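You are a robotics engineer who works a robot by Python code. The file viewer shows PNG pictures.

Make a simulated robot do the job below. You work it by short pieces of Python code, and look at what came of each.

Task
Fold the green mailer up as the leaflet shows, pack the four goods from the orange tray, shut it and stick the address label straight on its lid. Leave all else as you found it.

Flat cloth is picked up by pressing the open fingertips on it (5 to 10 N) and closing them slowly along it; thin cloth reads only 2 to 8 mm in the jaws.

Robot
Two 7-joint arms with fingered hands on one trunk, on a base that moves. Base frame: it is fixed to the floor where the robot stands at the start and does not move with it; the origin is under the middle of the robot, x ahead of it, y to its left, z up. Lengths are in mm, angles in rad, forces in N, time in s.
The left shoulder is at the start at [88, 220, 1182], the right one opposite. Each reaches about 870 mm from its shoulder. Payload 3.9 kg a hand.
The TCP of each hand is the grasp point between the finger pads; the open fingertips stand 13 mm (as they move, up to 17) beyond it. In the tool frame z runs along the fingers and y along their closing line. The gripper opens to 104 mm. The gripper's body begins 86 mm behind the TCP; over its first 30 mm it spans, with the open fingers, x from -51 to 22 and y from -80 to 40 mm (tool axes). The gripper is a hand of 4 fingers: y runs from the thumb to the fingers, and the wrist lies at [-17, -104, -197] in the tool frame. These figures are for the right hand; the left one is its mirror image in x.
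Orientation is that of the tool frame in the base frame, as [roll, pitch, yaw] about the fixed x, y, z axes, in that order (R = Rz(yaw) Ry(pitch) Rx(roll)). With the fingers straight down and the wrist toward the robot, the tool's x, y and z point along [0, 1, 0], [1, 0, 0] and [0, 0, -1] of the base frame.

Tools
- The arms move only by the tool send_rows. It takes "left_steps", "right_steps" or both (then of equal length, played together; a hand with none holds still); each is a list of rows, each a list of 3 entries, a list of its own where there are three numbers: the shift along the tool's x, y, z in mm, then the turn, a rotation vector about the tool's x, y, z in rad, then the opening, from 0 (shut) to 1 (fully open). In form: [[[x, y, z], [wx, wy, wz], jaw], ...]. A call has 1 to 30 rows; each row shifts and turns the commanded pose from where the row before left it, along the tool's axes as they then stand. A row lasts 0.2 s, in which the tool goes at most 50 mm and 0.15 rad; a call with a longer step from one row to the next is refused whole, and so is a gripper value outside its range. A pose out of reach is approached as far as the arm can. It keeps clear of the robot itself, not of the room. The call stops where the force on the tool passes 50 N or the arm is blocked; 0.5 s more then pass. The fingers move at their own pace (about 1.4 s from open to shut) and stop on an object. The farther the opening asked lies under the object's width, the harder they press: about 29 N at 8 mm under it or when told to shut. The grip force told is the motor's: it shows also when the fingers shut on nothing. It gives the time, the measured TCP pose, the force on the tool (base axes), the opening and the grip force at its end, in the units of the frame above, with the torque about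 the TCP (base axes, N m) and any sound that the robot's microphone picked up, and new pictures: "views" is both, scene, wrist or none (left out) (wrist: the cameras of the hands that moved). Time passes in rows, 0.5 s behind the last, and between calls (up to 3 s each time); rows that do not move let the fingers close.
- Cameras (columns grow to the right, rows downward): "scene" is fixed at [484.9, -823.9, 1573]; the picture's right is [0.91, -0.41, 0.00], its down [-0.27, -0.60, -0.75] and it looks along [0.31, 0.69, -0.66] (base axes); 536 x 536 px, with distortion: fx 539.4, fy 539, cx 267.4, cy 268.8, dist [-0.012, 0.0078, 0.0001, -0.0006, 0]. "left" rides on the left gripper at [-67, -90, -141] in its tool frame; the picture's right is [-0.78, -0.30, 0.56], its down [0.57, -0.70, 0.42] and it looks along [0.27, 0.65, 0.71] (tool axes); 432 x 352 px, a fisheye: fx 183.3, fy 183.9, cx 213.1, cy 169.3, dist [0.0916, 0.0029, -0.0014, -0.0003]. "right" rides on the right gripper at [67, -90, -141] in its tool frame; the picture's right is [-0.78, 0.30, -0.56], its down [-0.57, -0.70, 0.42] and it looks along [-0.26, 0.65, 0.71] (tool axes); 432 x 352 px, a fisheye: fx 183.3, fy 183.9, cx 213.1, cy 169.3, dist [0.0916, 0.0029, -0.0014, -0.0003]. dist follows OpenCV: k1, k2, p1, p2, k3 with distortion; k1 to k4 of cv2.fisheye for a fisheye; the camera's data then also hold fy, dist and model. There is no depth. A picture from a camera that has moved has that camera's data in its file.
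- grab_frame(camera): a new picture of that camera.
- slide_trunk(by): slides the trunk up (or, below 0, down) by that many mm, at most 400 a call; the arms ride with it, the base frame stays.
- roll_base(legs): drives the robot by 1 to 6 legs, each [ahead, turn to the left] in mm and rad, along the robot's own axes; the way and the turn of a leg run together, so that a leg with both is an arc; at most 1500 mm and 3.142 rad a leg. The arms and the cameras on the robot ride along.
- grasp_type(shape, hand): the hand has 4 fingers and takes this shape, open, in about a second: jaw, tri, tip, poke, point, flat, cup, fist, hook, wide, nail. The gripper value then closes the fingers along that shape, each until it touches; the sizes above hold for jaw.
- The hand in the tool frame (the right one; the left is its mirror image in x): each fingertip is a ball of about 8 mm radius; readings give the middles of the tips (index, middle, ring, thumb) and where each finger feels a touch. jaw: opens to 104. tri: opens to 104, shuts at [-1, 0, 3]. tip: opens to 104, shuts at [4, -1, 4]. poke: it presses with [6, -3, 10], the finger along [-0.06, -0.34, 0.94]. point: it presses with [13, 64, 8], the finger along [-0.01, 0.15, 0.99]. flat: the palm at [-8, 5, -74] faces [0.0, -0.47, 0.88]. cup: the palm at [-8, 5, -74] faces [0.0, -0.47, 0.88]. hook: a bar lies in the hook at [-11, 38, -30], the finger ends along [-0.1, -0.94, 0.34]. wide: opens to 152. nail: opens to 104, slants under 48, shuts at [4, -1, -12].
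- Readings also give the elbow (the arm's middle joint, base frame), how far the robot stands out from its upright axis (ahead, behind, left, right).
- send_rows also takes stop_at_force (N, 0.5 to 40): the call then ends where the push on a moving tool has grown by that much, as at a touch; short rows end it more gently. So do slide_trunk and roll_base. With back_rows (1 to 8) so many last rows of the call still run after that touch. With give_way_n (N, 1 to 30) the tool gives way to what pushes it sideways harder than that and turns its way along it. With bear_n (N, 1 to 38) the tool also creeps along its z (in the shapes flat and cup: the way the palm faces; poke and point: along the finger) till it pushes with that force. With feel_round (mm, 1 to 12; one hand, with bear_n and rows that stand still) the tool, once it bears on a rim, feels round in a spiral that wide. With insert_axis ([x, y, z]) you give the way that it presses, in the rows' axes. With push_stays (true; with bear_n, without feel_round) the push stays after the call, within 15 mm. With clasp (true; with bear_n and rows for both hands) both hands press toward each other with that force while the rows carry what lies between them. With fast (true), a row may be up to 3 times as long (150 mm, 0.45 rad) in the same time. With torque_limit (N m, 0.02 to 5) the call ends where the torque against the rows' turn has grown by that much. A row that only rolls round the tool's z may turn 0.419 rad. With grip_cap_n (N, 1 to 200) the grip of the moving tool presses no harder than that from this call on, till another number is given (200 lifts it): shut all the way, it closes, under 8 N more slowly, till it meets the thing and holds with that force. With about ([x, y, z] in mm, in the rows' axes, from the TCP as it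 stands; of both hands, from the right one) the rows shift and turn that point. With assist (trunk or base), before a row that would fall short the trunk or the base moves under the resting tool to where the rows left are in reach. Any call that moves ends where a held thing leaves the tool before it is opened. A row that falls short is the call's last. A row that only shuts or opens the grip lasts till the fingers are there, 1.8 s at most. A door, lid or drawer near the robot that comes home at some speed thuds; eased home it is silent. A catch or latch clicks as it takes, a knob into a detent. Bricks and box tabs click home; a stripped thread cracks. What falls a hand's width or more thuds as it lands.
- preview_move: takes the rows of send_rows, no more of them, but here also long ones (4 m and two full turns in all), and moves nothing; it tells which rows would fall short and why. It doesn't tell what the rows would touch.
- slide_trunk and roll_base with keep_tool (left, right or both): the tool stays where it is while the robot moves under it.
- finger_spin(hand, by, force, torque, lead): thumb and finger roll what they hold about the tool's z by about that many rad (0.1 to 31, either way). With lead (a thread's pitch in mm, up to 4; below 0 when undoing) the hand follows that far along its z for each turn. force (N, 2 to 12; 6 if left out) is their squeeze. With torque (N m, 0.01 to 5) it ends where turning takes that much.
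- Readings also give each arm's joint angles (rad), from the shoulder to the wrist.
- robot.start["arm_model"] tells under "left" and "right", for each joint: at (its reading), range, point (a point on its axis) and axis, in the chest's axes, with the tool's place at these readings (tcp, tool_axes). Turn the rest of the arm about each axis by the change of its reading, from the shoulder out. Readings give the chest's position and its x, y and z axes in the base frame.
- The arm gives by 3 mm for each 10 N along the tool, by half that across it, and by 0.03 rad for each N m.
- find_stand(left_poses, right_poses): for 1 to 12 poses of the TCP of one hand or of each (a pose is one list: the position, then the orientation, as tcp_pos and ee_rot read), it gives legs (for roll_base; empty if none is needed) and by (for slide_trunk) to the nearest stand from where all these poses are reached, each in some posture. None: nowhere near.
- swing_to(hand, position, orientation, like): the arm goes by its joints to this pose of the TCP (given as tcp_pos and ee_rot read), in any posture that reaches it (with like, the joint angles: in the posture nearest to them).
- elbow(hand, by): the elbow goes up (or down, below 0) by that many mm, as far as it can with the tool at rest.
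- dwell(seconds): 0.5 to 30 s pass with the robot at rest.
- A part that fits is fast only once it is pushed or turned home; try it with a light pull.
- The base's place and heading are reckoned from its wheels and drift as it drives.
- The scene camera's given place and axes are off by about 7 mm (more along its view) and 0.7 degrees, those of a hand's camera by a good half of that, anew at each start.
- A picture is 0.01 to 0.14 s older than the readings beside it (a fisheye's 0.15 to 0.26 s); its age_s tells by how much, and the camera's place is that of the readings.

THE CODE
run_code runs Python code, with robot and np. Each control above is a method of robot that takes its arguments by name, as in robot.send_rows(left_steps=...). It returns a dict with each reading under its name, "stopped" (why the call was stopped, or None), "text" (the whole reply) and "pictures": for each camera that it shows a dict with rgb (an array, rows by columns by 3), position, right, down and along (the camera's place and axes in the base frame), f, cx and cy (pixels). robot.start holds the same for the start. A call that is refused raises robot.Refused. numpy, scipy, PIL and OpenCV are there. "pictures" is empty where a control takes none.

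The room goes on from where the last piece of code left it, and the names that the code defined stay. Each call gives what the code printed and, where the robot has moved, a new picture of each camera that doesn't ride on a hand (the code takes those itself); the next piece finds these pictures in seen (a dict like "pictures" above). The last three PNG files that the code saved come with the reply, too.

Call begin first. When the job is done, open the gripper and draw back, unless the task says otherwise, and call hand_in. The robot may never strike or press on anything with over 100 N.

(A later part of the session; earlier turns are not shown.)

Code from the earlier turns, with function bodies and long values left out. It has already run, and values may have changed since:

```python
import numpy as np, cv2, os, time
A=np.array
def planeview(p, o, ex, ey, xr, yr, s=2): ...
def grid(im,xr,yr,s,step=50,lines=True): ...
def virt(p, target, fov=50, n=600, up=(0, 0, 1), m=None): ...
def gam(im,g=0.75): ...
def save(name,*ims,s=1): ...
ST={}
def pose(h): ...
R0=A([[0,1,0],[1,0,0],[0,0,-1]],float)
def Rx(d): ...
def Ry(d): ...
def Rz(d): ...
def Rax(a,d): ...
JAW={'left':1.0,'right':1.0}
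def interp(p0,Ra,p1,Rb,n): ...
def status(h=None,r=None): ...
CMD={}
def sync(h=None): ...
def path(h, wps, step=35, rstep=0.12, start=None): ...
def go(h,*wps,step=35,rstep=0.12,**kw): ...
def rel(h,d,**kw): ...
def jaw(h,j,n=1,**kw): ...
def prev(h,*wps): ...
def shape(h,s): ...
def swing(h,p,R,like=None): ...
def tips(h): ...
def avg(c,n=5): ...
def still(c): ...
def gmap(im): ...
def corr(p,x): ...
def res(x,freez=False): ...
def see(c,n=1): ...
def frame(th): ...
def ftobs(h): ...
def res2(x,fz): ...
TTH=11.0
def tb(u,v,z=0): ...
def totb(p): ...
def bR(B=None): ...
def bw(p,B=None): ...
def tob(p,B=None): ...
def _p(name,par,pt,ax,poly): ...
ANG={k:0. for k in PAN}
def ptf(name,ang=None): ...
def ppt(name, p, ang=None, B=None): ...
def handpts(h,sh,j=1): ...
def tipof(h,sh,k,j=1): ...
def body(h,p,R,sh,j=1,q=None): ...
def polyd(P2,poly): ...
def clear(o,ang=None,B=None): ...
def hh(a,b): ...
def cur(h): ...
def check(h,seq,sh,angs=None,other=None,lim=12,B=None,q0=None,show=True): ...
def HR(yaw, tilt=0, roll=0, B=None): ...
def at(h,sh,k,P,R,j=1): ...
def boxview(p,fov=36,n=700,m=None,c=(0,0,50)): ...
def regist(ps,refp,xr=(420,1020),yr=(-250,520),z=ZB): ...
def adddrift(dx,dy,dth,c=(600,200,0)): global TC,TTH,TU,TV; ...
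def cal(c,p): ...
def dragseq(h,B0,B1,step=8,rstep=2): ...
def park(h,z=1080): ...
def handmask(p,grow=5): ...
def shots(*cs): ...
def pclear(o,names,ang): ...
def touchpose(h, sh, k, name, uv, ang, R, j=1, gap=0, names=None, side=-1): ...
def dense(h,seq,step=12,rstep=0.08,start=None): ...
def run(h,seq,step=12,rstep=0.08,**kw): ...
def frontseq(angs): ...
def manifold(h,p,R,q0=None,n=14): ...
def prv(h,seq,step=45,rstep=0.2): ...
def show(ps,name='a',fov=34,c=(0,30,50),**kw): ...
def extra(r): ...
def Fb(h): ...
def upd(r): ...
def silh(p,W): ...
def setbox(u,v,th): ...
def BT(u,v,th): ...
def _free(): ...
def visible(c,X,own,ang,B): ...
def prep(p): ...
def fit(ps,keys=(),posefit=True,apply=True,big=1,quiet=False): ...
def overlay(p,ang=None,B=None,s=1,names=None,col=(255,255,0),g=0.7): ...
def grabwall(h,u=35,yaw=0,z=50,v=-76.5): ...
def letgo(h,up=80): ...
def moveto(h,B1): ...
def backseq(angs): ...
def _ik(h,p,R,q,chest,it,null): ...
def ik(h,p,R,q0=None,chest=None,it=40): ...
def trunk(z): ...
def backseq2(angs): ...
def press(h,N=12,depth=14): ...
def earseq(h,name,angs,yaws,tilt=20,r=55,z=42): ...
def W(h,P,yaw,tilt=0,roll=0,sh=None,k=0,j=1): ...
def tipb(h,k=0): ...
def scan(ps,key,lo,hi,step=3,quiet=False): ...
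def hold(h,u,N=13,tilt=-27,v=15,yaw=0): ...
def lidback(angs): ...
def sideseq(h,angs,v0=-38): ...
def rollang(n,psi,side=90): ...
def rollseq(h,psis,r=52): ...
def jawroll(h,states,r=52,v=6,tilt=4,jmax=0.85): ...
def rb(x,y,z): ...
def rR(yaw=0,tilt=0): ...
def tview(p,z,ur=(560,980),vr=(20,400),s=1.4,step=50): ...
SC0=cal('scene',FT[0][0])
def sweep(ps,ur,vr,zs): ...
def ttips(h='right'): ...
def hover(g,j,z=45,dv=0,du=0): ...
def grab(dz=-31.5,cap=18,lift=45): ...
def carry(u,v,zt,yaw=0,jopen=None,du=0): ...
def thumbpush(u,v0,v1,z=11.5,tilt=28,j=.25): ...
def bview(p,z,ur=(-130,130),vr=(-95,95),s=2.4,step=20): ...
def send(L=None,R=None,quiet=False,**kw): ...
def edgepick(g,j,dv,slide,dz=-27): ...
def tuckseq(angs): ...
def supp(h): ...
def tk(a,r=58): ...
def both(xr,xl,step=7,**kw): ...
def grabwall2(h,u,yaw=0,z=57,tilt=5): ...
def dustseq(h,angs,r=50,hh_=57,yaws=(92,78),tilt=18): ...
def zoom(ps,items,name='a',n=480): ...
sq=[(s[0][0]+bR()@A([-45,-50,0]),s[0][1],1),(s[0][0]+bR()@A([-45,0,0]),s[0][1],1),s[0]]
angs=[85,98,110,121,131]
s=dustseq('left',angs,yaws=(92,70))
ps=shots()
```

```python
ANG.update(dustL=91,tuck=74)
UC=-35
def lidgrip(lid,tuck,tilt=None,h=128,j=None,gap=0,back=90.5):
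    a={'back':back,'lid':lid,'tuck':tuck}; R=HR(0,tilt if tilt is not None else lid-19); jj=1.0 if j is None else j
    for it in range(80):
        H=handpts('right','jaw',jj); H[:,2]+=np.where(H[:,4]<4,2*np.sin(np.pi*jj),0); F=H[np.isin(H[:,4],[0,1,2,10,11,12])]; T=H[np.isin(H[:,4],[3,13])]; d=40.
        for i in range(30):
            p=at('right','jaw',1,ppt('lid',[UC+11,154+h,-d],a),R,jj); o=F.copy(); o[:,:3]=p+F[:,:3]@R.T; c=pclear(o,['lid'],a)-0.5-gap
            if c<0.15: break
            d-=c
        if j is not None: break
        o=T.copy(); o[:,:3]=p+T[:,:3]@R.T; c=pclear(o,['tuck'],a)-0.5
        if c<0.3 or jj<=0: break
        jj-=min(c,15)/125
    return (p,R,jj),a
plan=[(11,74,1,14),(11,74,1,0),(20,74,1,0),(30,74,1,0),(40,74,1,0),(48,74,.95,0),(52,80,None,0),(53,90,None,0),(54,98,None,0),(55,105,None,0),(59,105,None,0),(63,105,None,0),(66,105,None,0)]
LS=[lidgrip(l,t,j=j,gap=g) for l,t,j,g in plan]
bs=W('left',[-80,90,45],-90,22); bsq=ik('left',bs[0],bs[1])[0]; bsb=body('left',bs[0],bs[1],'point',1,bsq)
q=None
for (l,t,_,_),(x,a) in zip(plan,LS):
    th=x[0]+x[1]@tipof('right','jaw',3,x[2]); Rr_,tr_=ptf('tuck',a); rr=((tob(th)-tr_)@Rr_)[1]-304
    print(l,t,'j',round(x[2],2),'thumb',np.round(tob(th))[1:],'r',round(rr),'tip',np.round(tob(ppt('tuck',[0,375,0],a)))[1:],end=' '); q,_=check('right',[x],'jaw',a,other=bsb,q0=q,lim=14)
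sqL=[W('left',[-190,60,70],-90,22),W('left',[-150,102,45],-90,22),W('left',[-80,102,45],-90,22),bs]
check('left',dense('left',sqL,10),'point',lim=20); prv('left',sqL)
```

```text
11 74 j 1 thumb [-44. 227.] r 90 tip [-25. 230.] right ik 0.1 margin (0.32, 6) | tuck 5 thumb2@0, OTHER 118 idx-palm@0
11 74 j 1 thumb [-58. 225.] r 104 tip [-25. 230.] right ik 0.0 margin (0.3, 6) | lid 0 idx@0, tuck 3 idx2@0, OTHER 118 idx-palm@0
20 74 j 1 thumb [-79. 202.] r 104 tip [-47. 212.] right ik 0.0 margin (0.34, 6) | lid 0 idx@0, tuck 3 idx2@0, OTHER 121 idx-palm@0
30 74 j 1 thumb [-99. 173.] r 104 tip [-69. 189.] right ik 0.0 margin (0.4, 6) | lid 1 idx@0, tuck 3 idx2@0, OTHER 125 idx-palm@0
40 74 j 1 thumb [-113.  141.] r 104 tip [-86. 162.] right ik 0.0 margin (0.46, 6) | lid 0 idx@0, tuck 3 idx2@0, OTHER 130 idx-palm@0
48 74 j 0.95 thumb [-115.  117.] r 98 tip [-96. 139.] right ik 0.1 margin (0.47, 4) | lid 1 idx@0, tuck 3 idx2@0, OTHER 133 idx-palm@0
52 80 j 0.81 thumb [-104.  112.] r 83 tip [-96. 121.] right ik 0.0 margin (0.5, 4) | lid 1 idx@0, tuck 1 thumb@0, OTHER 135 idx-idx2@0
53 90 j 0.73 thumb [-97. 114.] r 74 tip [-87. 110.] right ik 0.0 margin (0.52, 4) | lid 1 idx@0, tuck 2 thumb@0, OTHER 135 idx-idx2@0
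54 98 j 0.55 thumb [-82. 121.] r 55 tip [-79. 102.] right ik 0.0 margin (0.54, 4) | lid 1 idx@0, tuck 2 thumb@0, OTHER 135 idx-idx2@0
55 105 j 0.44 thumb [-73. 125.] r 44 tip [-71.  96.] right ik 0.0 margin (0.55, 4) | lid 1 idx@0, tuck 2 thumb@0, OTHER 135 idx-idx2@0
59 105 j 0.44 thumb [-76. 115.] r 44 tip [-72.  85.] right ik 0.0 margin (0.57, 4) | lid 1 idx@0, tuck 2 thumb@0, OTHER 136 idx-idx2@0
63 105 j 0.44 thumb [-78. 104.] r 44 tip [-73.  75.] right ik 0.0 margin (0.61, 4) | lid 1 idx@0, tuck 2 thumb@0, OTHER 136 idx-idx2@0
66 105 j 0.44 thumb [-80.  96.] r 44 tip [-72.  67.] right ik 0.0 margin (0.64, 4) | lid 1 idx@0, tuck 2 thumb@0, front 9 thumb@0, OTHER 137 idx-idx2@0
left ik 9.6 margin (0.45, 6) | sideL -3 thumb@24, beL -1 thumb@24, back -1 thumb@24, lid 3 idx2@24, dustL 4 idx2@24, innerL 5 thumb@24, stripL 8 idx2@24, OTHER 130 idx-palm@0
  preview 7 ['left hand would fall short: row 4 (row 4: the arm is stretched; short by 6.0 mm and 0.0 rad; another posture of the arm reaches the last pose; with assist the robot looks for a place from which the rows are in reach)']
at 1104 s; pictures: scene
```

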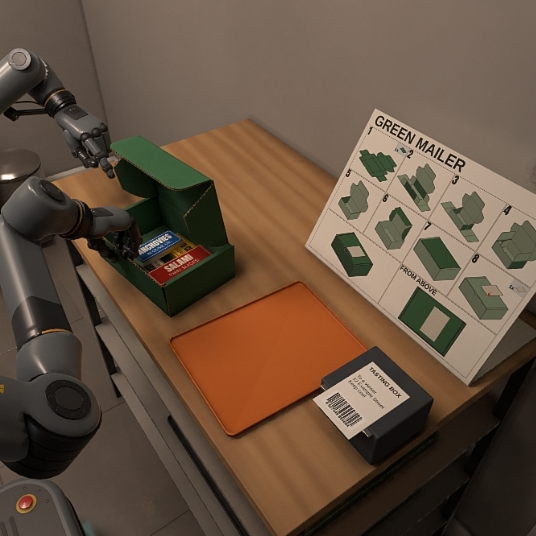

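```python
UC=-55
def lidgrip2(lid,tuck,h=118,r=54,gt=0,gf=0,back=90.5):
    a={'back':back,'lid':lid,'tuck':tuck}
    Pf=tob(ppt('lid',[UC,154+h,-9.7-gf],a)); Pt=tob(ppt('tuck',[UC,304+r,-10-gt],a)); d=Pf-Pt; span=np.linalg.norm(d); j=min(1,(span-16.5)/103.5)
    R=HR(0,np.degrees(np.arctan2(d[2],d[1]))+0.8); f=A([0,span/2 if j<1 else 60,3.5+1.5*np.sin(np.pi*j)])
    return (bw(Pf)-R@f,R,j),a
plan=[(11,74,14),(11,74,0),(20,74,0),(30,74,0),(40,74,0),(47,74,0)]
LS=[lidgrip(l,t,j=1,gap=g,h=118,tilt=l-np.interp(l,[11,47],[22,30])) for l,t,g in plan]
plan2=[(50,74,4),(51,82,0),(52,90,0),(53,98,0),(55,105,0),(59,105,0),(63,105,0),(66,105,0)]
LS2=[lidgrip2(l,t,gt=g) for l,t,g in plan2]
q=None
for (l,t,_),(x,a) in zip(plan+plan2,LS+LS2):
    th=x[0]+x[1]@tipof('right','jaw',3,x[2])
    print(l,t,'j',round(x[2],2),'thumb',np.round(tob(th))[1:],'tip',np.round(tob(ppt('tuck',[0,375,0],a)))[1:],end=' '); q,_=check('right',[x],'jaw',a,other=bsb,q0=q,lim=14)
sync(); jaw('right',.3,n=2,quiet=True); rel('right',[0,0,42],step=10,quiet=True); rel('right',bR()@A([20,-50,0]),quiet=True); go('right',(bw([20,-130,250]),HR(10,0)),quiet=True); jaw('right',1,quiet=True)
rel('left',[0,0,50],quiet=True); trunk(1175)
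ps=shots(); fit(ps,['front','back','lid','tuck'])
bs=W('left',[-97,89,45],-90,22)
sqL=[W('left',[-190,60,70],-90,22),W('left',[-150,99,45],-90,22),W('left',[-97,99,45],-90,22),bs]
check('left',dense('left',sqL,10),'point',lim=20); prv('left',sqL)
```

```text
11 74 j 1 thumb [-41. 224.] tip [-25. 230.] right ik 0.3 margin (0.32, 6) | tuck -0 thumb2@0, OTHER 98 idx-palm@0
11 74 j 1 thumb [-55. 221.] tip [-25. 230.] right ik 0.0 margin (0.3, 6) | lid 0 idx@0, tuck 5 idx2@0, OTHER 98 idx-palm@0
20 74 j 1 thumb [-75. 203.] tip [-47. 212.] right ik 0.0 margin (0.32, 6) | lid 0 idx@0, tuck 6 idx2@0, OTHER 101 idx-palm@0
30 74 j 1 thumb [-95. 179.] tip [-69. 189.] right ik 0.0 margin (0.35, 6) | lid 0 idx@0, tuck 7 idx2@0, OTHER 106 idx-palm@0
40 74 j 1 thumb [-111.  153.] tip [-86. 162.] right ik 0.0 margin (0.4, 6) | lid 1 idx@0, tuck 8 idx2@0, OTHER 110 idx-palm@0
47 74 j 1 thumb [-120.  132.] tip [-95. 142.] right ik 0.0 margin (0.43, 6) | lid 0 idx@0, tuck 8 idx2@0, OTHER 113 idx-palm@0
50 74 j 0.65 thumb [-92. 156.] tip [-98. 133.] right ik 0.0 margin (0.36, 6) | lid 0 mid@0, tuck 6 thumb@0, OTHER 117 idx-palm@0
51 82 j 0.6 thumb [-88. 143.] tip [-93. 122.] right ik 0.0 margin (0.43, 6) | lid -0 idx@0, tuck 2 thumb@0, OTHER 117 idx-palm@0
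52 90 j 0.58 thumb [-84. 134.] tip [-86. 112.] right ik 0.0 margin (0.48, 6) | lid -0 idx@0, tuck 2 thumb@0, OTHER 118 idx-palm@0
53 98 j 0.55 thumb [-80. 126.] tip [-79. 104.] right ik 0.0 margin (0.53, 6) | lid -1 idx@0, tuck 2 thumb@0, OTHER 118 idx-palm@0
55 105 j 0.52 thumb [-76. 117.] tip [-71.  96.] right ik 0.0 margin (0.58, 6) | lid -1 idx@0, tuck 2 thumb@0, OTHER 119 idx-palm@0
59 105 j 0.52 thumb [-78. 106.] tip [-72.  85.] right ik 0.0 margin (0.61, 6) | lid -1 idx@0, tuck 2 thumb@0, OTHER 121 idx-idx2@0
63 105 j 0.52 thumb [-80.  95.] tip [-73.  75.] right ik 0.0 margin (0.64, 6) | lid -1 idx@0, tuck 2 thumb@0, front 9 thumb@0, OTHER 121 idx-idx2@0
66 105 j 0.52 thumb [-81.  87.] tip [-72.  67.] right ik 0.0 margin (0.66, 6) | lid -1 idx@0, front 1 thumb@0, tuck 2 thumb@0, OTHER 122 idx-idx2@0
  chest [62.4, -182.6, 1175.5] None
fit: table uv [429.4 120. ] th 8.9 {'front': 87.7, 'back': 90.4, 'lid': 9.6, 'tuck': 75.0}
left ik 0.2 margin (0.41, 6) | sideL 2 idx2@23, back 2 idx2@23, beL 3 idx2@23, stripL 6 idx2@23, innerL 6 idx2@23, lid 7 idx2@23, dustL 8 idx2@23, OTHER 198 idx-idx@0
  preview 7 ['every row is in reach']
at 1116 s; pictures: scene
```

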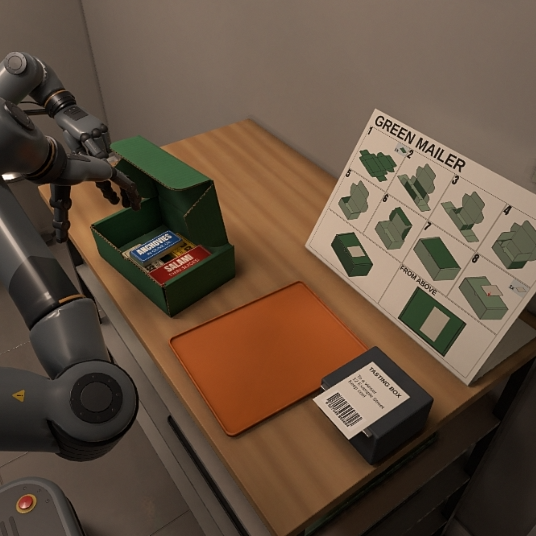

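```python
ANG['tuck']=75
plan=[(10,75,7),(12,75,0),(20,75,0),(28,75,0),(36,75,0),(44,75,0),(50,75,0)]
LS=[lidgrip(l,t,j=1,gap=g,h=118,tilt=np.interp(l,[10,50],[-11,1])) for l,t,g in plan]; s=[x for x,a in LS]
sq=[(bw([0,-60,300]),HR(0,-11),1),(s[0][0]+[0,0,75],s[0][1],1),s[0]]
check('right',dense('right',sq,12),'jaw',lim=20); check('right',s[1:],'jaw',[a for x,a in LS[1:]],lim=20)
if prv('right',sq+s[1:]):
    run('right',sq[:2],step=25,quiet=True); run('right',sq[2:],step=10,quiet=True)
    for (l,t,g),x in zip(plan[1:],s[1:]):
        r=run('right',[x],step=7,stop_at_force=5,quiet=True); print(l,Fb('right'),end='; ')
        if r['stopped']: break
    ANG.update(lid=l); ps=shots(); fit(ps,['lid','tuck','front']); show(ps,fov=26,c=(0,0,90))
```

```text
right ik 0.1 margin (0.16, 6) | tuck 4 thumb2@25, lid 6 idx@25, OTHER 127 idx-idx2@25
right ik 0.0 margin (0.23, 6) | lid 0 mid@4, tuck 5 idx2@0, OTHER 102 idx-idx@5
  preview 14 ['every row is in reach']
12 [-0.2  0.8  0. ]; 20 [0.3 0.7 1.2]; 28 [-0.3  0.4  1.1]; 36 [0.5 1.6 2.3]; 44 [0.8 0.7 1.7]; 50 [1.1 1.7 2.2]; fit: table uv [434.  102.1] th 15.9 {'lid': 44.5, 'tuck': 71.0, 'front': 89.7}
at 1131 s; pictures: scene, a.png
```

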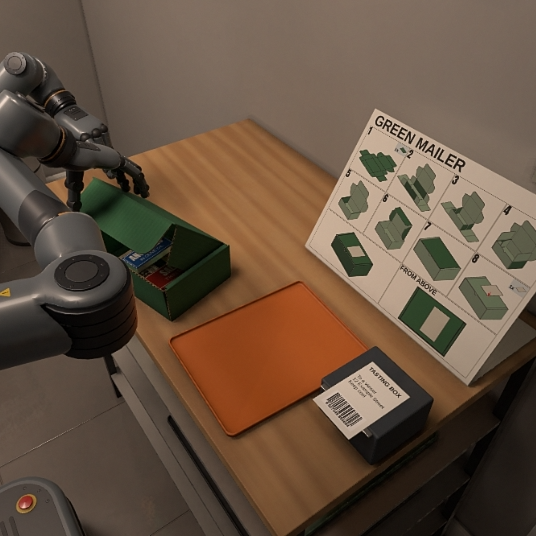

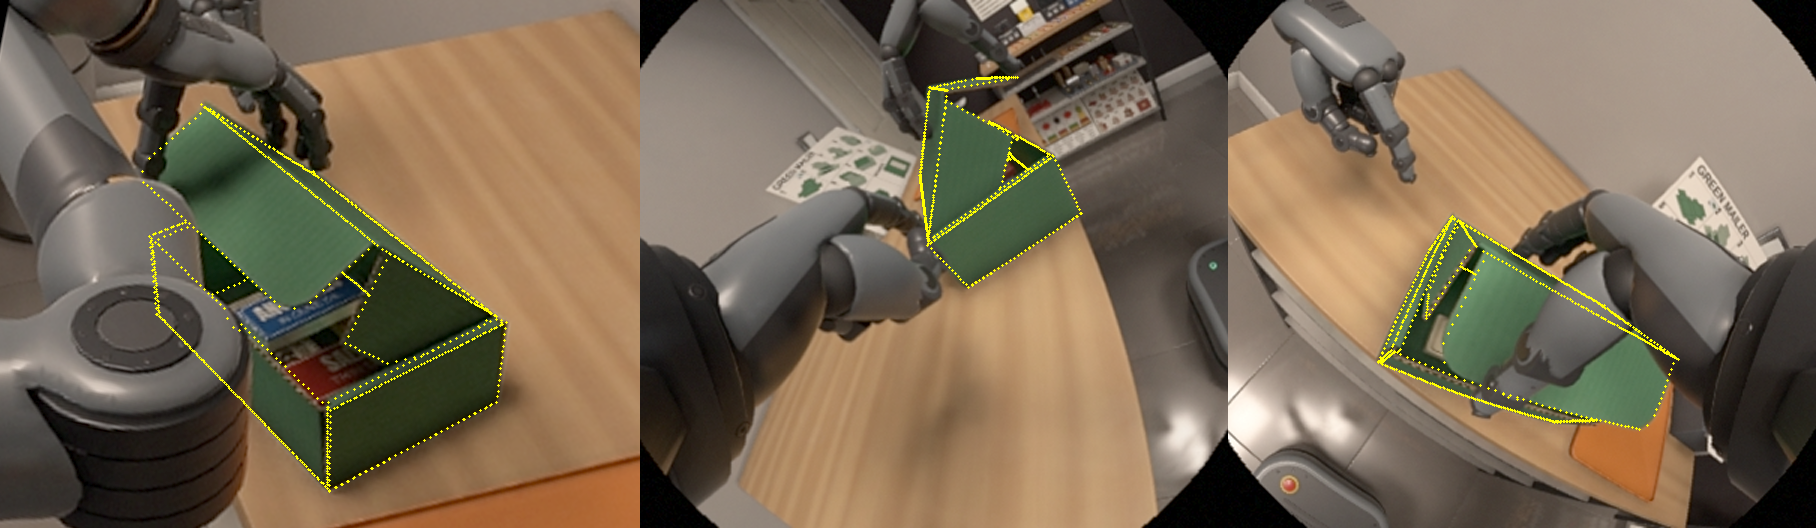

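```python
print(tob(tips('right')))
bs=W('left',[-97,88.5,45],-90,22)
sqL=[W('left',[-190,70,70],-90,22),W('left',[-150,99,45],-90,22),W('left',[-97,99,45],-90,22),bs]
check('left',dense('left',sqL,10),'point',lim=8)
if prv('left',sqL):
    run('left',sqL[:3],step=15,quiet=True); run('left',sqL[3:],step=3,quiet=True); print(tipb('left'),Fb('left'))
plan2=[(44.5,72,12),(45,73,0),(46,82,0),(48,90,0),(51,98,0),(55,105,0)]
LS2=[lidgrip2(l,t,gt=g) for l,t,g in plan2]; s=[x for x,a in LS2]
for (l,t,g),(x,a) in zip(plan2,LS2):
    print(l,t,round(x[2],2),end=' '); check('right',[x],'jaw',a,lim=10)
x0=lidgrip(44.5,72,j=1,h=118,tilt=-12)[0]; print(np.round(tob(x0[0]+x0[1]@tipof('right','jaw',3,1))), np.round(tob(ppt('tuck',[0,375,0])))); prv('right',[x0]+s)
```

```text
[[ -68.4    6.1  158.5]
 [ -45.5   15.4  160.7]
 [ -21.2   12.3  165.4]
 [ -70.9 -102.   160.8]]
left ik 0.2 margin (0.42, 6) | sideL 2 idx2@20, back 2 idx2@20, beL 3 idx2@20, stripL 5 idx2@20, innerL 5 idx2@20, lid 6 idx2@20, OTHER 105 idx2-idx@20
  preview 7 ['every row is in reach']
[-100.0, 89.0, 40.0] [ 0.1 -0.2 -0.3]
44.5 72 0.69 right ik 0.3 margin (0.36, 6) | lid 0 mid@0, OTHER 124 idx-palm@0
45 73 0.63 right ik 0.3 margin (0.41, 6) | lid 0 idx@0, tuck 2 thumb@0, OTHER 124 idx-palm@0
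46 82 0.6 right ik 0.3 margin (0.42, 4) | lid -0 idx@0, tuck 2 thumb@0, OTHER 125 idx-palm@0
48 90 0.58 right ik 0.3 margin (0.38, 4) | lid -0 idx@0, tuck 2 thumb@0, OTHER 125 idx-idx2@0
51 98 0.55 right ik 0.4 margin (0.35, 4) | lid -1 idx@0, tuck 2 thumb@0, OTHER 126 idx-idx2@0
55 105 0.52 right ik 0.3 margin (0.36, 4) | lid -1 idx@0, tuck 2 thumb@0, OTHER 126 idx-idx2@0
[ -55. -118.  196.] [ -0. -94. 153.]
  preview 8 ['every row is in reach']
at 1138 s; pictures: scene
```

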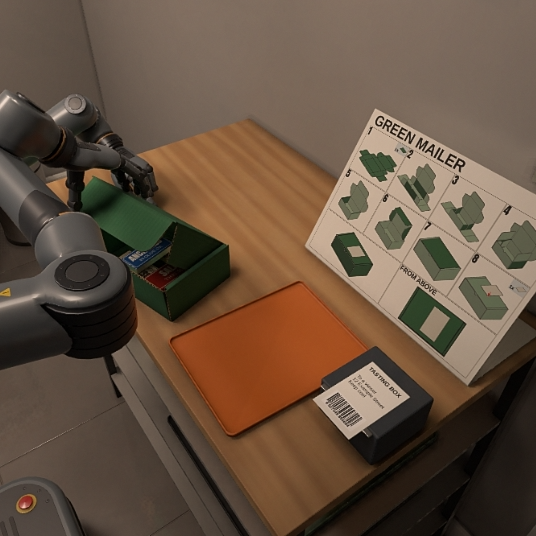

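```python
def blend(h,x,n,**kw):
    j0=JAW[h]; return send(**{h[0].upper():[(p,R,j0+(x[2]-j0)*(i+1)/n) for i,(p,R) in enumerate(interp(*CMD[h],x[0],x[1],n))]},**kw)
run('right',[x0],step=6,rstep=0.05,quiet=True)
blend('right',s[0],5,quiet=True,grip_cap_n=20)
for (l,t,g),x in zip(plan2[1:],s[1:]):
    dj=abs(JAW['right']-x[2]); jj=x[2] if dj>0.032 else JAW['right']
    r=run('right',[(x[0],x[1],jj)],step=7,rstep=0.06,quiet=True); print(l,t,Fb('right'),Fb('left'),ST['right_opening'],tipb('right',1),tipb('right',3))
ANG.update(lid=l,tuck=t); ps=shots(); fit(ps,['lid','tuck','front'])
print('tip',tob(ppt('tuck',[0,375,0])))
zoom(ps,[(0,[60,-60,90],14),(1,[-100,-50,90],50),(2,[-70,-70,90],60)])
```

```text
STOP: stopped in row 3 (right hand): the held thing left the tool; the commanded pose is now the measured one
45 73 [ 0.1 -0.2 -0.3] [-0.4 -0.3  0.2] 78.9 [-45.0, 5.0, 170.0] [-56.0, -89.0, 170.0]
46 82 [-0.5 -1.   2.1] [ 1.  -0.7 -0.5] 66.8 [-44.0, 1.0, 168.0] [-55.0, -84.0, 154.0]
48 90 [-1.1 -0.9  2.1] [-0.6 -0.8  0.5] 58.5 [-43.0, -9.0, 164.0] [-54.0, -81.0, 146.0]
51 98 [ 0.6 -1.7  2.3] [ 0.8 -0.6  0.6] 57.9 [-45.0, -10.0, 160.0] [-56.0, -82.0, 129.0]
55 105 [-1.1 -0.6  2.6] [-0.4 -0.1  0.2] 51.6 [-44.0, -18.0, 153.0] [-56.0, -78.0, 115.0]
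fit: table uv [437.1  87.7] th 21.4 {'lid': 49.7, 'tuck': 106.0, 'front': 86.5}
tip [  0.  -67.8 108.9]
at 1148 s; pictures: scene, a.png
```

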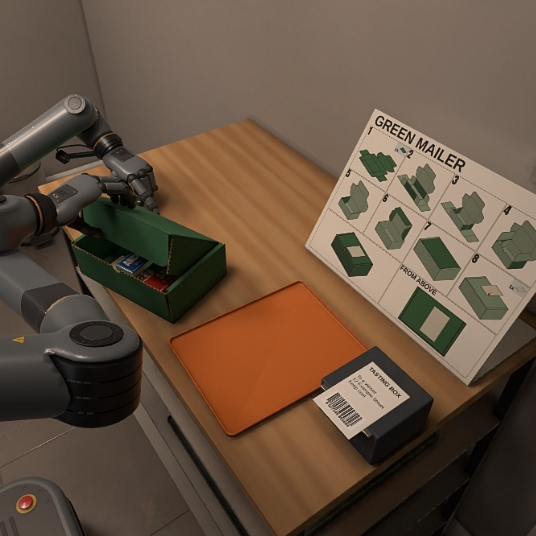

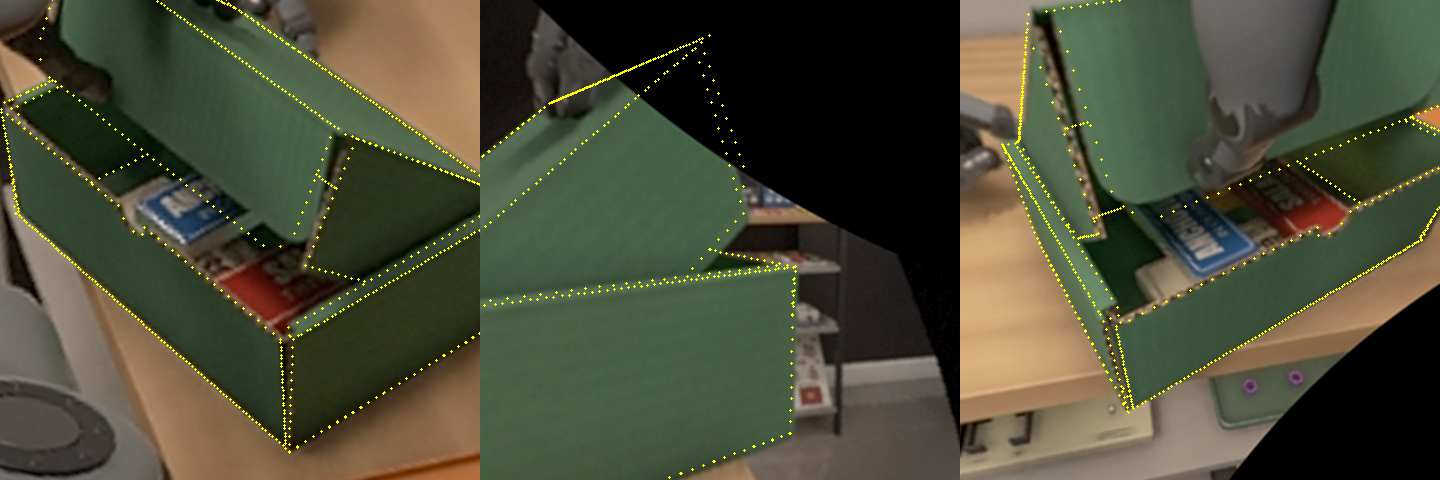

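```python
def hingerot(x,d,shift=(0,0,0)):
    c=ppt('lid',[0,154,0]); Rr_=Rax(bR()[:,0],d); return (c+Rr_@(x[0]-c)+bR()@A(shift,float),Rr_@x[1],x[2])
sync('right'); x=(*CMD['right'],JAW['right']); T=tips('right'); c=ppt('lid',[0,154,0])
for d in (0,8,12,15,17): print(d,tob(c+Rax(bR()[:,0],d)@(T[3]-c)),tob(ppt('tuck',[0,375,0],{'lid':ANG['lid']+d})))
for k in range(2):
    x=hingerot(x,4.5,(0,1.5,-1)); r=run('right',[x],step=4,rstep=.03,quiet=True); print(Fb('right'),tipb('right',1),tipb('right',3))
ANG['lid']+=9; ps=shots(); fit(ps,['lid','tuck','front']); print('tip',tob(ppt('tuck',[0,375,0])))
zoom(ps,[(0,[60,-60,90],14),(1,[-100,-50,90],50),(2,[-70,-70,90],60)])
```

```text
0 [-60.7 -57.8 115.4] [  0.  -67.8 108.9]
8 [-60.7 -61.7  96.4] [  0.  -70.8  88.6]
12 [-60.7 -62.7  86.7] [  0.  -71.2  78.3]
15 [-60.7 -63.   79.5] [ -0.  -71.   70.6]
17 [-60.7 -63.   74.6] [  0.  -70.7  65.5]
[ 0.  -1.4  2.6] [-44.0, -4.0, 148.0] [-61.0, -59.0, 103.0]
[ 0.  -1.8  2.4] [-44.0, -8.0, 140.0] [-60.0, -60.0, 92.0]
fit: table uv [436.8  89.6] th 21.0 {'lid': 60.1, 'tuck': 108.5, 'front': 86.2}
tip [ -0.  -68.1  81.7]
at 1150 s; pictures: scene, a.png
```

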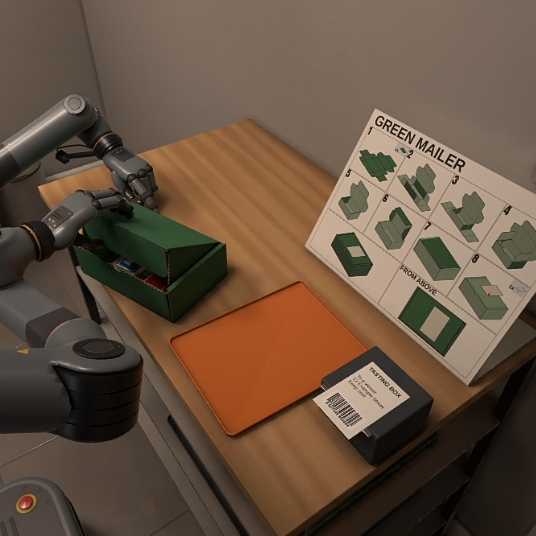

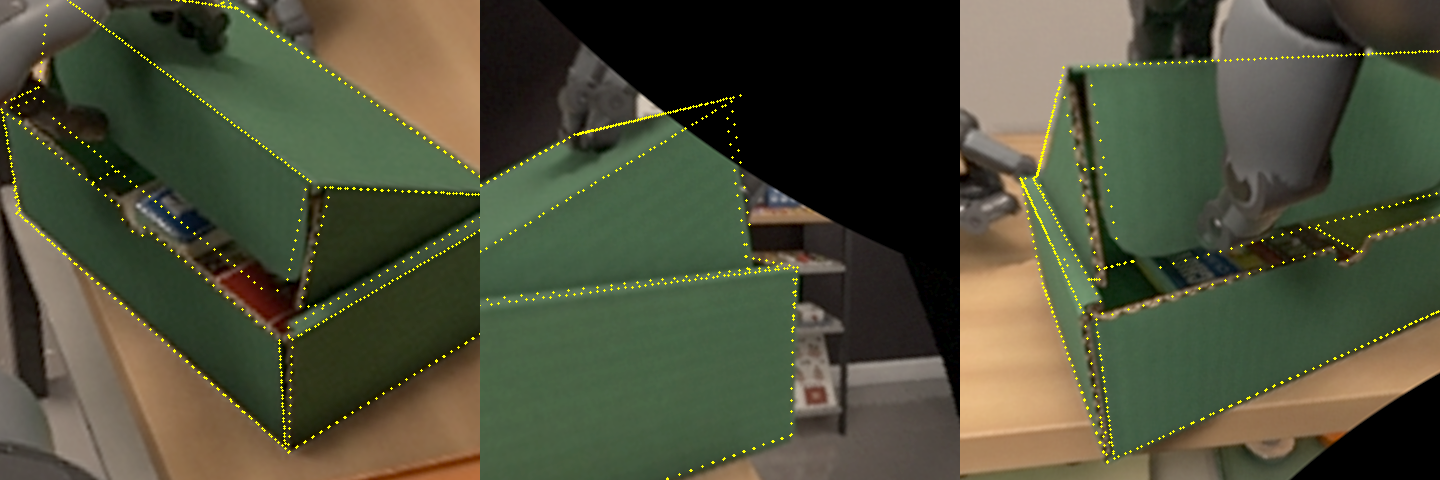

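```python
x=hingerot(x,5,(0,0.5,0)); r=run('right',[x],step=4,rstep=.03,quiet=True); print(Fb('right'),tipb('right',1),tipb('right',3))
# swing about the fingertips
f=A(ST['right_fingertips']); c=CMD['right'][0]+CMD['right'][1]@((f[0]+f[1])/2)
def about(x,c,d,j=None):
    Rr_=Rax(bR()[:,0],d); return (c+Rr_@(x[0]-c),Rr_@x[1],x[2] if j is None else j)
for d in (-8,-16,-24,-32):
    y=about(x,c,d); r=run('right',[y],step=4,rstep=.04,quiet=True); print(d,Fb('right'),tipb('right',1),tipb('right',3))
ANG.update(lid=65,tuck=104); ps=shots(); fit(ps,['lid','front'])
zoom(ps,[(0,[60,-60,90],14),(2,[-50,-70,90],70)])
```

```text
[-0.9 -0.8  3.3] [-43.0, -14.0, 131.0] [-59.0, -61.0, 79.0]
-8 [ 0.3 -0.2  0.9] [-44.0, -13.0, 131.0] [-60.0, -67.0, 86.0]
-16 [0.5 0.3 2.3] [-45.0, -13.0, 130.0] [-62.0, -73.0, 93.0]
-24 [0.2 1.2 1.1] [-44.0, -11.0, 131.0] [-61.0, -76.0, 102.0]
  STOP: stopped in row 3 (right hand): the held thing left the tool; the commanded pose is now the measured one
-32 [ 0.3 -0.3  1.4] [-44.0, -13.0, 132.0] [-61.0, -78.0, 107.0]
fit: table uv [436.2  90.2] th 20.7 {'lid': 65.3, 'front': 87.0}
at 1156 s; pictures: scene, a.png
```

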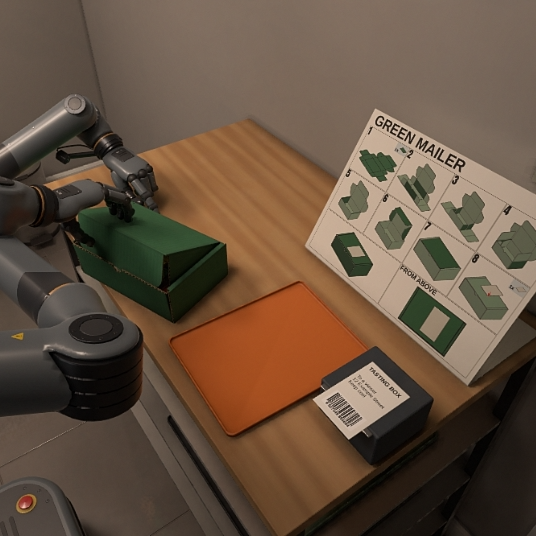

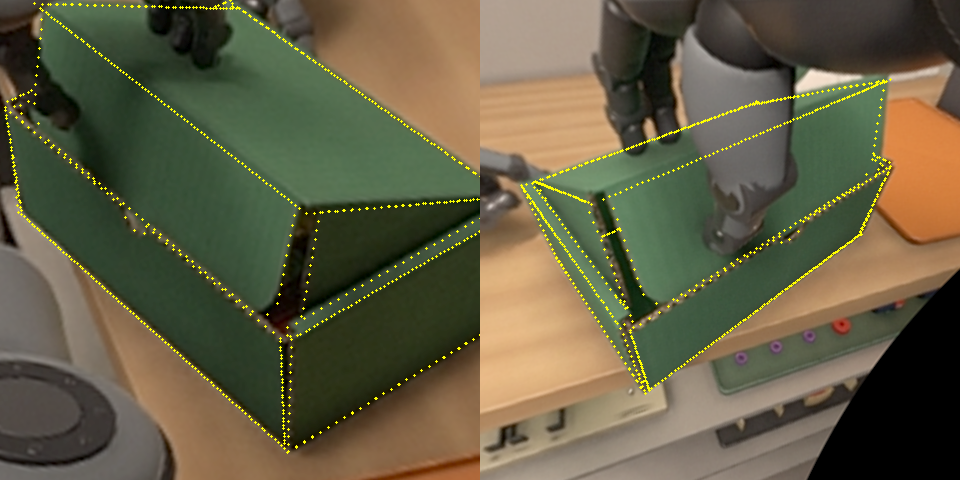

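```python
sync('right'); f=A(ST['right_fingertips']); c=CMD['right'][0]+CMD['right'][1]@((f[0]+f[1])/2); x=(*CMD['right'],JAW['right'])
y=about(x,c,-24); r=run('right',[y],step=4,rstep=.05,quiet=True); print(Fb('right'),tipb('right',1),tipb('right',3))
sync('right'); p0,Rk=CMD['right']; t0=tob(tips('right')[1]); hg=tob(ppt('lid',[0,154,0]))
for d in (5,10,14,18,21,23.5):
    t1=hg+Rx(d)@(t0-hg); r=run('right',[(p0+bR()@(t1-t0+[0,d*0.1,0]),Rk,JAW['right'])],step=4,stop_at_force=6,quiet=True); print(d,Fb('right'),tipb('right',1),tipb('right',3))
    if r['stopped']: break
ANG.update(lid=89,tuck=92); ps=shots(); fit(ps,['lid','front'])
zoom(ps,[(0,[0,0,70],19),(1,[-60,0,70],70),(2,[-30,-50,70],90)])
```

```text
[ 0.5 -0.3  1. ] [-43.0, -13.0, 132.0] [-59.0, -84.0, 136.0]
5 [-0.1  0.2  2. ] [-44.0, -18.0, 125.0] [-61.0, -88.0, 128.0]
10 [0.3 1.4 1.4] [-44.0, -21.0, 115.0] [-60.0, -92.0, 120.0]
14 [0.4 0.1 1.2] [-45.0, -23.0, 109.0] [-61.0, -93.0, 113.0]
18 [-0.3  0.5  1.9] [-41.0, -25.0, 101.0] [-58.0, -95.0, 106.0]
21 [0.2 0.1 1.8] [-41.0, -26.0, 96.0] [-58.0, -96.0, 101.0]
23.5 [-0.5 -0.5  1.9] [-42.0, -26.0, 90.0] [-59.0, -97.0, 95.0]
fit: table uv [434.7  90.6] th 20.7 {'lid': 88.0, 'front': 86.2}
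at 1164 s; pictures: scene, a.png
```

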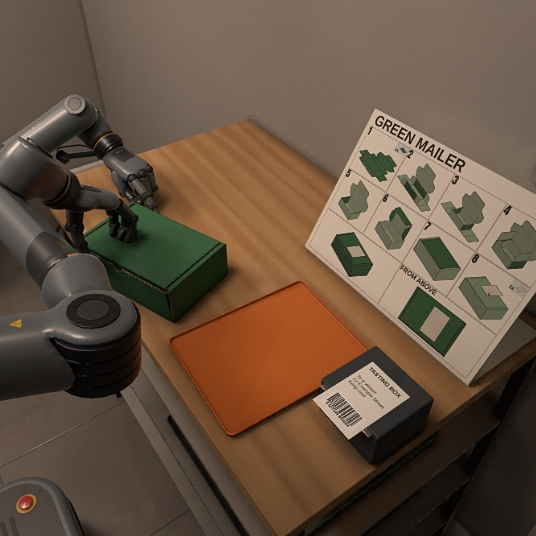

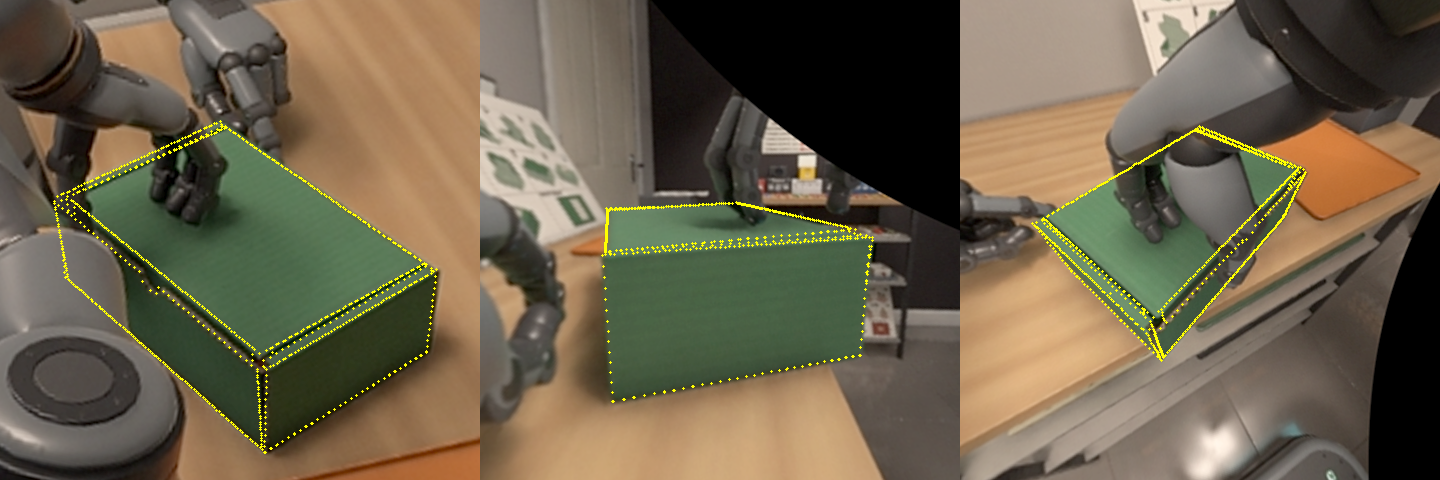

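```python
for k in range(6):
    r=rel('right',[0,0,-2],step=1,stop_at_force=4); print(Fb('right'),tipb('right',1))
    if r['stopped'] or Fb('right')[2]>6: break
robot.dwell(seconds=2)
r=rel('right',[0,0,40],step=4); robot.dwell(seconds=3)
ps=shots(); scan(ps,'lid',75,93,1); fit(ps,['lid','front'])
zoom(ps,[(0,[0,0,70],19),(1,[-60,0,70],70)])
```

```text
>> right_touch: [[13.8, 35.9, 12.6], -, -, -]
[ 0.  -0.7  2.3] [-41.0, -26.0, 89.0]
  >> right_touch: [[15.7, 36.9, 11.9], -, -, -]
[-0.  -0.2  0.9] [-39.0, -27.0, 87.0]
  >> right_touch: [[13.8, 35.4, 14.3], -, -, -]
[ 1.9 -1.9  4. ] [-42.0, -26.0, 87.0]
  STOP: stopped in row 2 (right hand): the force on the tool changed by as much as was asked; the commanded pose now lies on the row's line, as far along as the tool got
  >> right_touch: [[15.7, 37.0, 13.8], -, -, -]
[ 0.6 -0.   1.6] [-43.0, -27.0, 87.0]
scan lid 87.0
fit: table uv [434.7  90.6] th 20.7 {'lid': 87.0, 'front': 86.2}
at 1175 s; pictures: scene, a.png
```

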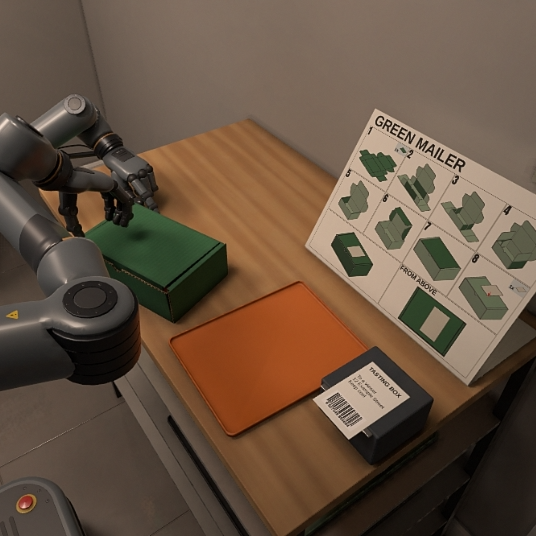

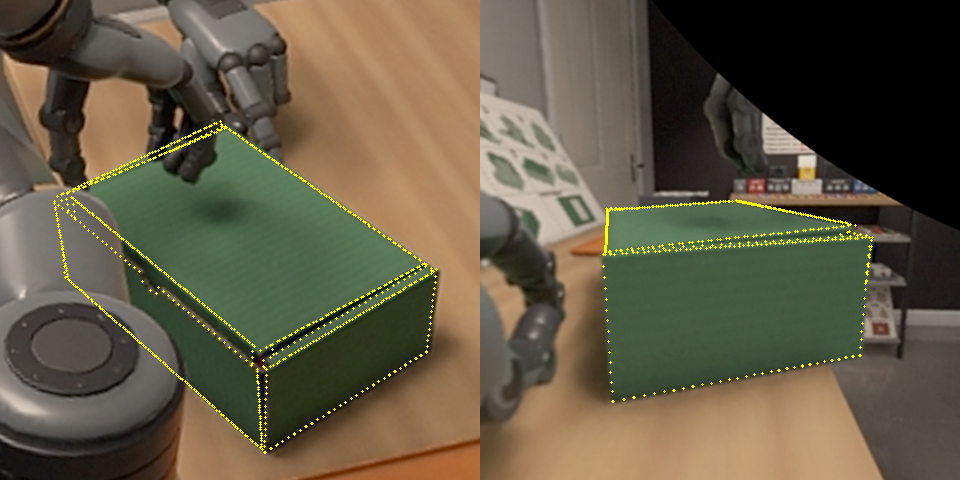

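```python
def sideview(p,u,s=5):
    vr=(-100,100); zr=(40,110); return grid(gam(planeview(p,bw([u,0,0]),bR()[:,1]*np.sign(u),[0,0,1],vr,zr,s),0.55),vr,zr,s,10)
def frontview(p,v=-75,s=4):
    ur=(-125,125); zr=(40,110); return grid(gam(planeview(p,bw([0,v,0]),bR()[:,0],[0,0,1],ur,zr,s),0.55),ur,zr,s,10)
go('right',(bw([40,-150,130]),HR(10,35),1),quiet=True); ps=shots()
print(tob(ps[1]['position']),tob(ps[2]['position']))
save('a',np.vstack([sideview(ps[1],-108),frontview(ps[2])]))
save('b',gam(virt(ps[0],bw([0,0,60]),19,700,m=520)['rgb'],0.6))
```

```text
[-286.3   71.8  115.3] [ -26.9 -283.7  217.5]
at 1179 s; pictures: scene, a.png, b.png
```

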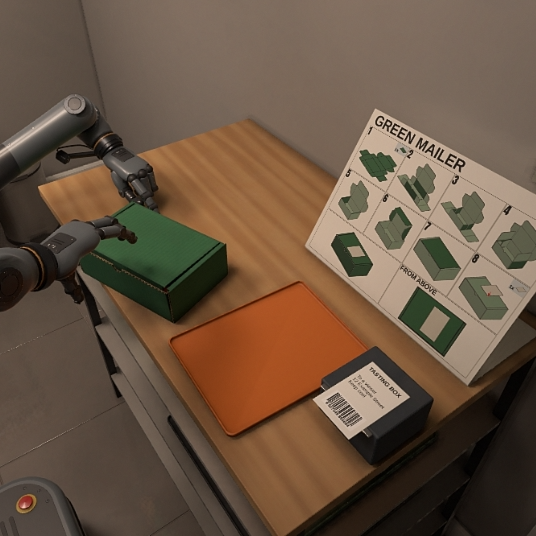

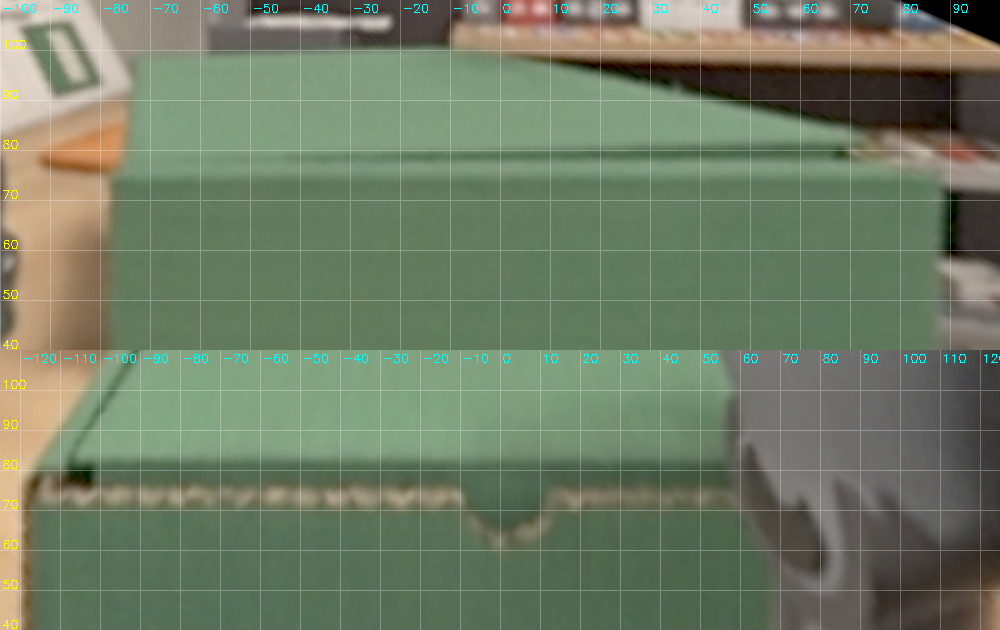

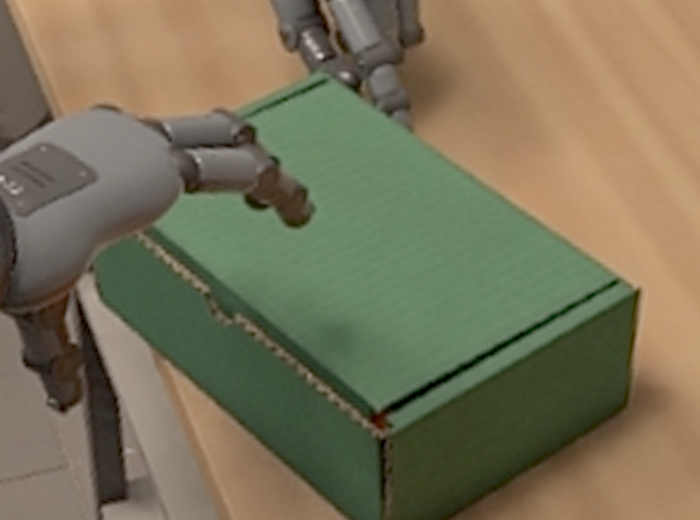

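```python
ANG.update(lid=88.7,tuck=91)
go('left',W('left',[-160,100,60],-90,22),W('left',[-260,40,170],-60,15),quiet=True)
go('right',(bw([150,-150,190]),HR(0,15)),quiet=True)
LV=[]
for P,yaw,tl in [(tb(900,40,170),10,25),(tb(960,90,130),25,40),(tb(980,150,150),50,10),(tb(850,110,120),-15,35)]:
    R=Rz(TTH+yaw)@Ry(-tl)@R0
    if prv('right',[(P,R,1)]): go('right',(P,R,1),quiet=True); robot.dwell(seconds=.5); LV.append(see('right',2))
print([totb(p['position']) for p in LV])
save('a',*[gam(virt(p,tb(905,190,60),50,450)['rgb'],0.6) for p in LV])
save('b',gam(virt(SC0,tb(905,210,50),16,560)['rgb'],0.55),tview(SC0,77,(840,980),(110,290),3.1,10))
```

```text
preview 9 ["right hand would fall short: row 1, 2, 3, 4, 5, 6, 7, 8, 9 (row 1: the arm would meet the robot's body; short by 43.0 mm and 0.035 rad; another posture of the arm reaches the last pose; with assist the robot looks for a place from"]
  preview 11 ["right hand would fall short: row 1, 2, 3, 4, 5, 6, 7, 8, 9, 10, 11 (row 1: the arm would meet the robot's body; short by 42.0 mm and 0.017 rad; another posture of the arm reaches the last pose; with assist the robot looks for a pl"]
  preview 12 ["right hand would fall short: row 1, 2, 3, 4, 5, 6, 7, 8, 9, 10, 11, 12 (row 1: the arm would meet the robot's body; short by 41.0 mm and 0.035 rad; another posture of the arm reaches the last pose; with assist the robot looks for "]
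  preview 9 ["right hand would fall short: row 1 (row 1: the arm would meet the robot's body; short by 40.0 mm and 0.087 rad; another posture of the arm reaches the last pose; with assist the robot looks for a place from which the rows are in r"]
[]
Traceback (most recent call last):
  File "code118", line 10, in <module>
    save('a',*[gam(virt(p,tb(905,190,60),50,450)['rgb'],0.6) for p in LV])
    ~~~~^^^^^^^^^^^^^^^^^^^^^^^^^^^^^^^^^^^^^^^^^^^^^^^^^^^^^^^^^^^^^^^^^^
ValueError: max() iterable argument is empty
at 1184 s; pictures: scene
```

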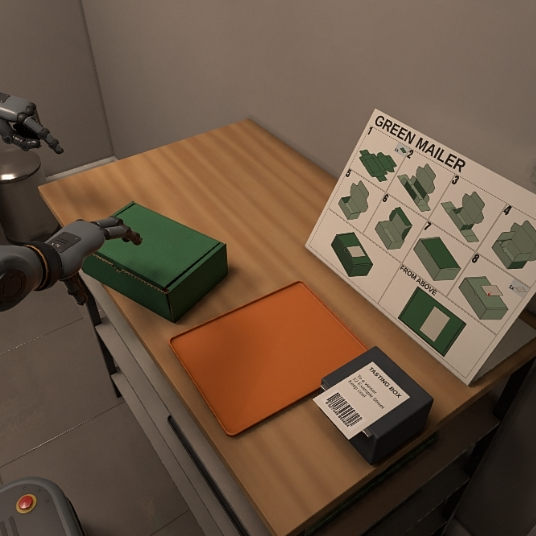

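```python
sync(); status(); print(ST['right_elbow'],ST['chest position'],tob(pose('right')[0]))
for P,R in [(bw([40,-60,170]),HR(10,20)),(bw([80,-20,190]),HR(5,5)),(bw([40,-100,140]),HR(10,35))]: prv('right',[(P,R,1)])
```

```text
L [ 442.   260.9 1012.9] F [-0.1 -0.5 -0.5] open 96.2 grip 0.0 q [-0.08, 0.69, 0.58, 2.28, 1.39, -1.55, -0.37]
R [ 506.1 -120.4  999. ] F [-0.5  0.1  0.3] open 96.5 grip 0.1 q [-0.11, -0.06, -0.67, 2.51, -0.18, -1.36, 0.01]
[157.7, -353.6, 884.5] [63.4, -182.3, 1174.1] [  34.4 -134.3  137.5]
  preview 2 ['every row is in reach']
  preview 3 ['every row is in reach']
  preview 1 ['every row is in reach']
at 1187 s; pictures: scene
```

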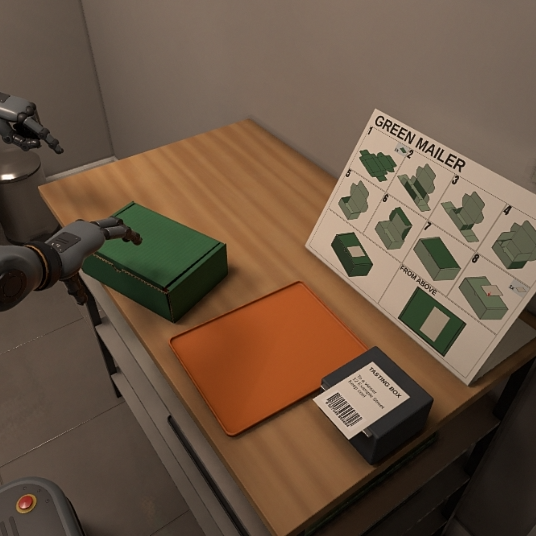

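```python
go('right',(bw([80,-20,190]),HR(5,5),1),quiet=True); trunk(1225); go('right',(tb(700,170,190),rR(10,5),1),quiet=True); status('right'); print(ST['right_elbow'])
LV=[]
for P,yaw,tl in [(tb(900,90,170),10,15),(tb(960,100,130),25,35),(tb(980,150,150),50,10),(tb(850,110,125),-15,35)]:
    R=Rz(TTH+yaw)@Ry(-tl)@R0
    if prv('right',[(P,R,1)]): go('right',(P,R,1),quiet=True); robot.dwell(seconds=.5); LV.append(see('right',2))
print([totb(p['position']) for p in LV])
save('a',*[gam(virt(p,tb(905,190,60),50,450)['rgb'],0.6) for p in LV])
save('b',gam(virt(SC0,tb(905,210,50),16,560)['rgb'],0.55),tview(SC0,77,(840,980),(110,290),3.1,10))
```

```text
chest [65.4, -182.4, 1221.8] None
R [ 733.6 -262.1 1050.4] F [-0.5  0.6  0.6] open 96.5 grip 0.0 q [0.57, 0.4, -0.15, 1.87, 0.4, -1.59, 0.26]
[376.6, -437.4, 1017.3]
  preview 5 ['every row is in reach']
  preview 3 ['every row is in reach']
  preview 4 ['every row is in reach']
  preview 7 ['every row is in reach']
[array([857. , -45.6, 284.4]), array([965.8, -70.1, 195.3]), array([1024.5,   25.2,  275. ]), array([744.7, -25.1, 190.3])]
at 1205 s; pictures: scene, a.png, b.png
```

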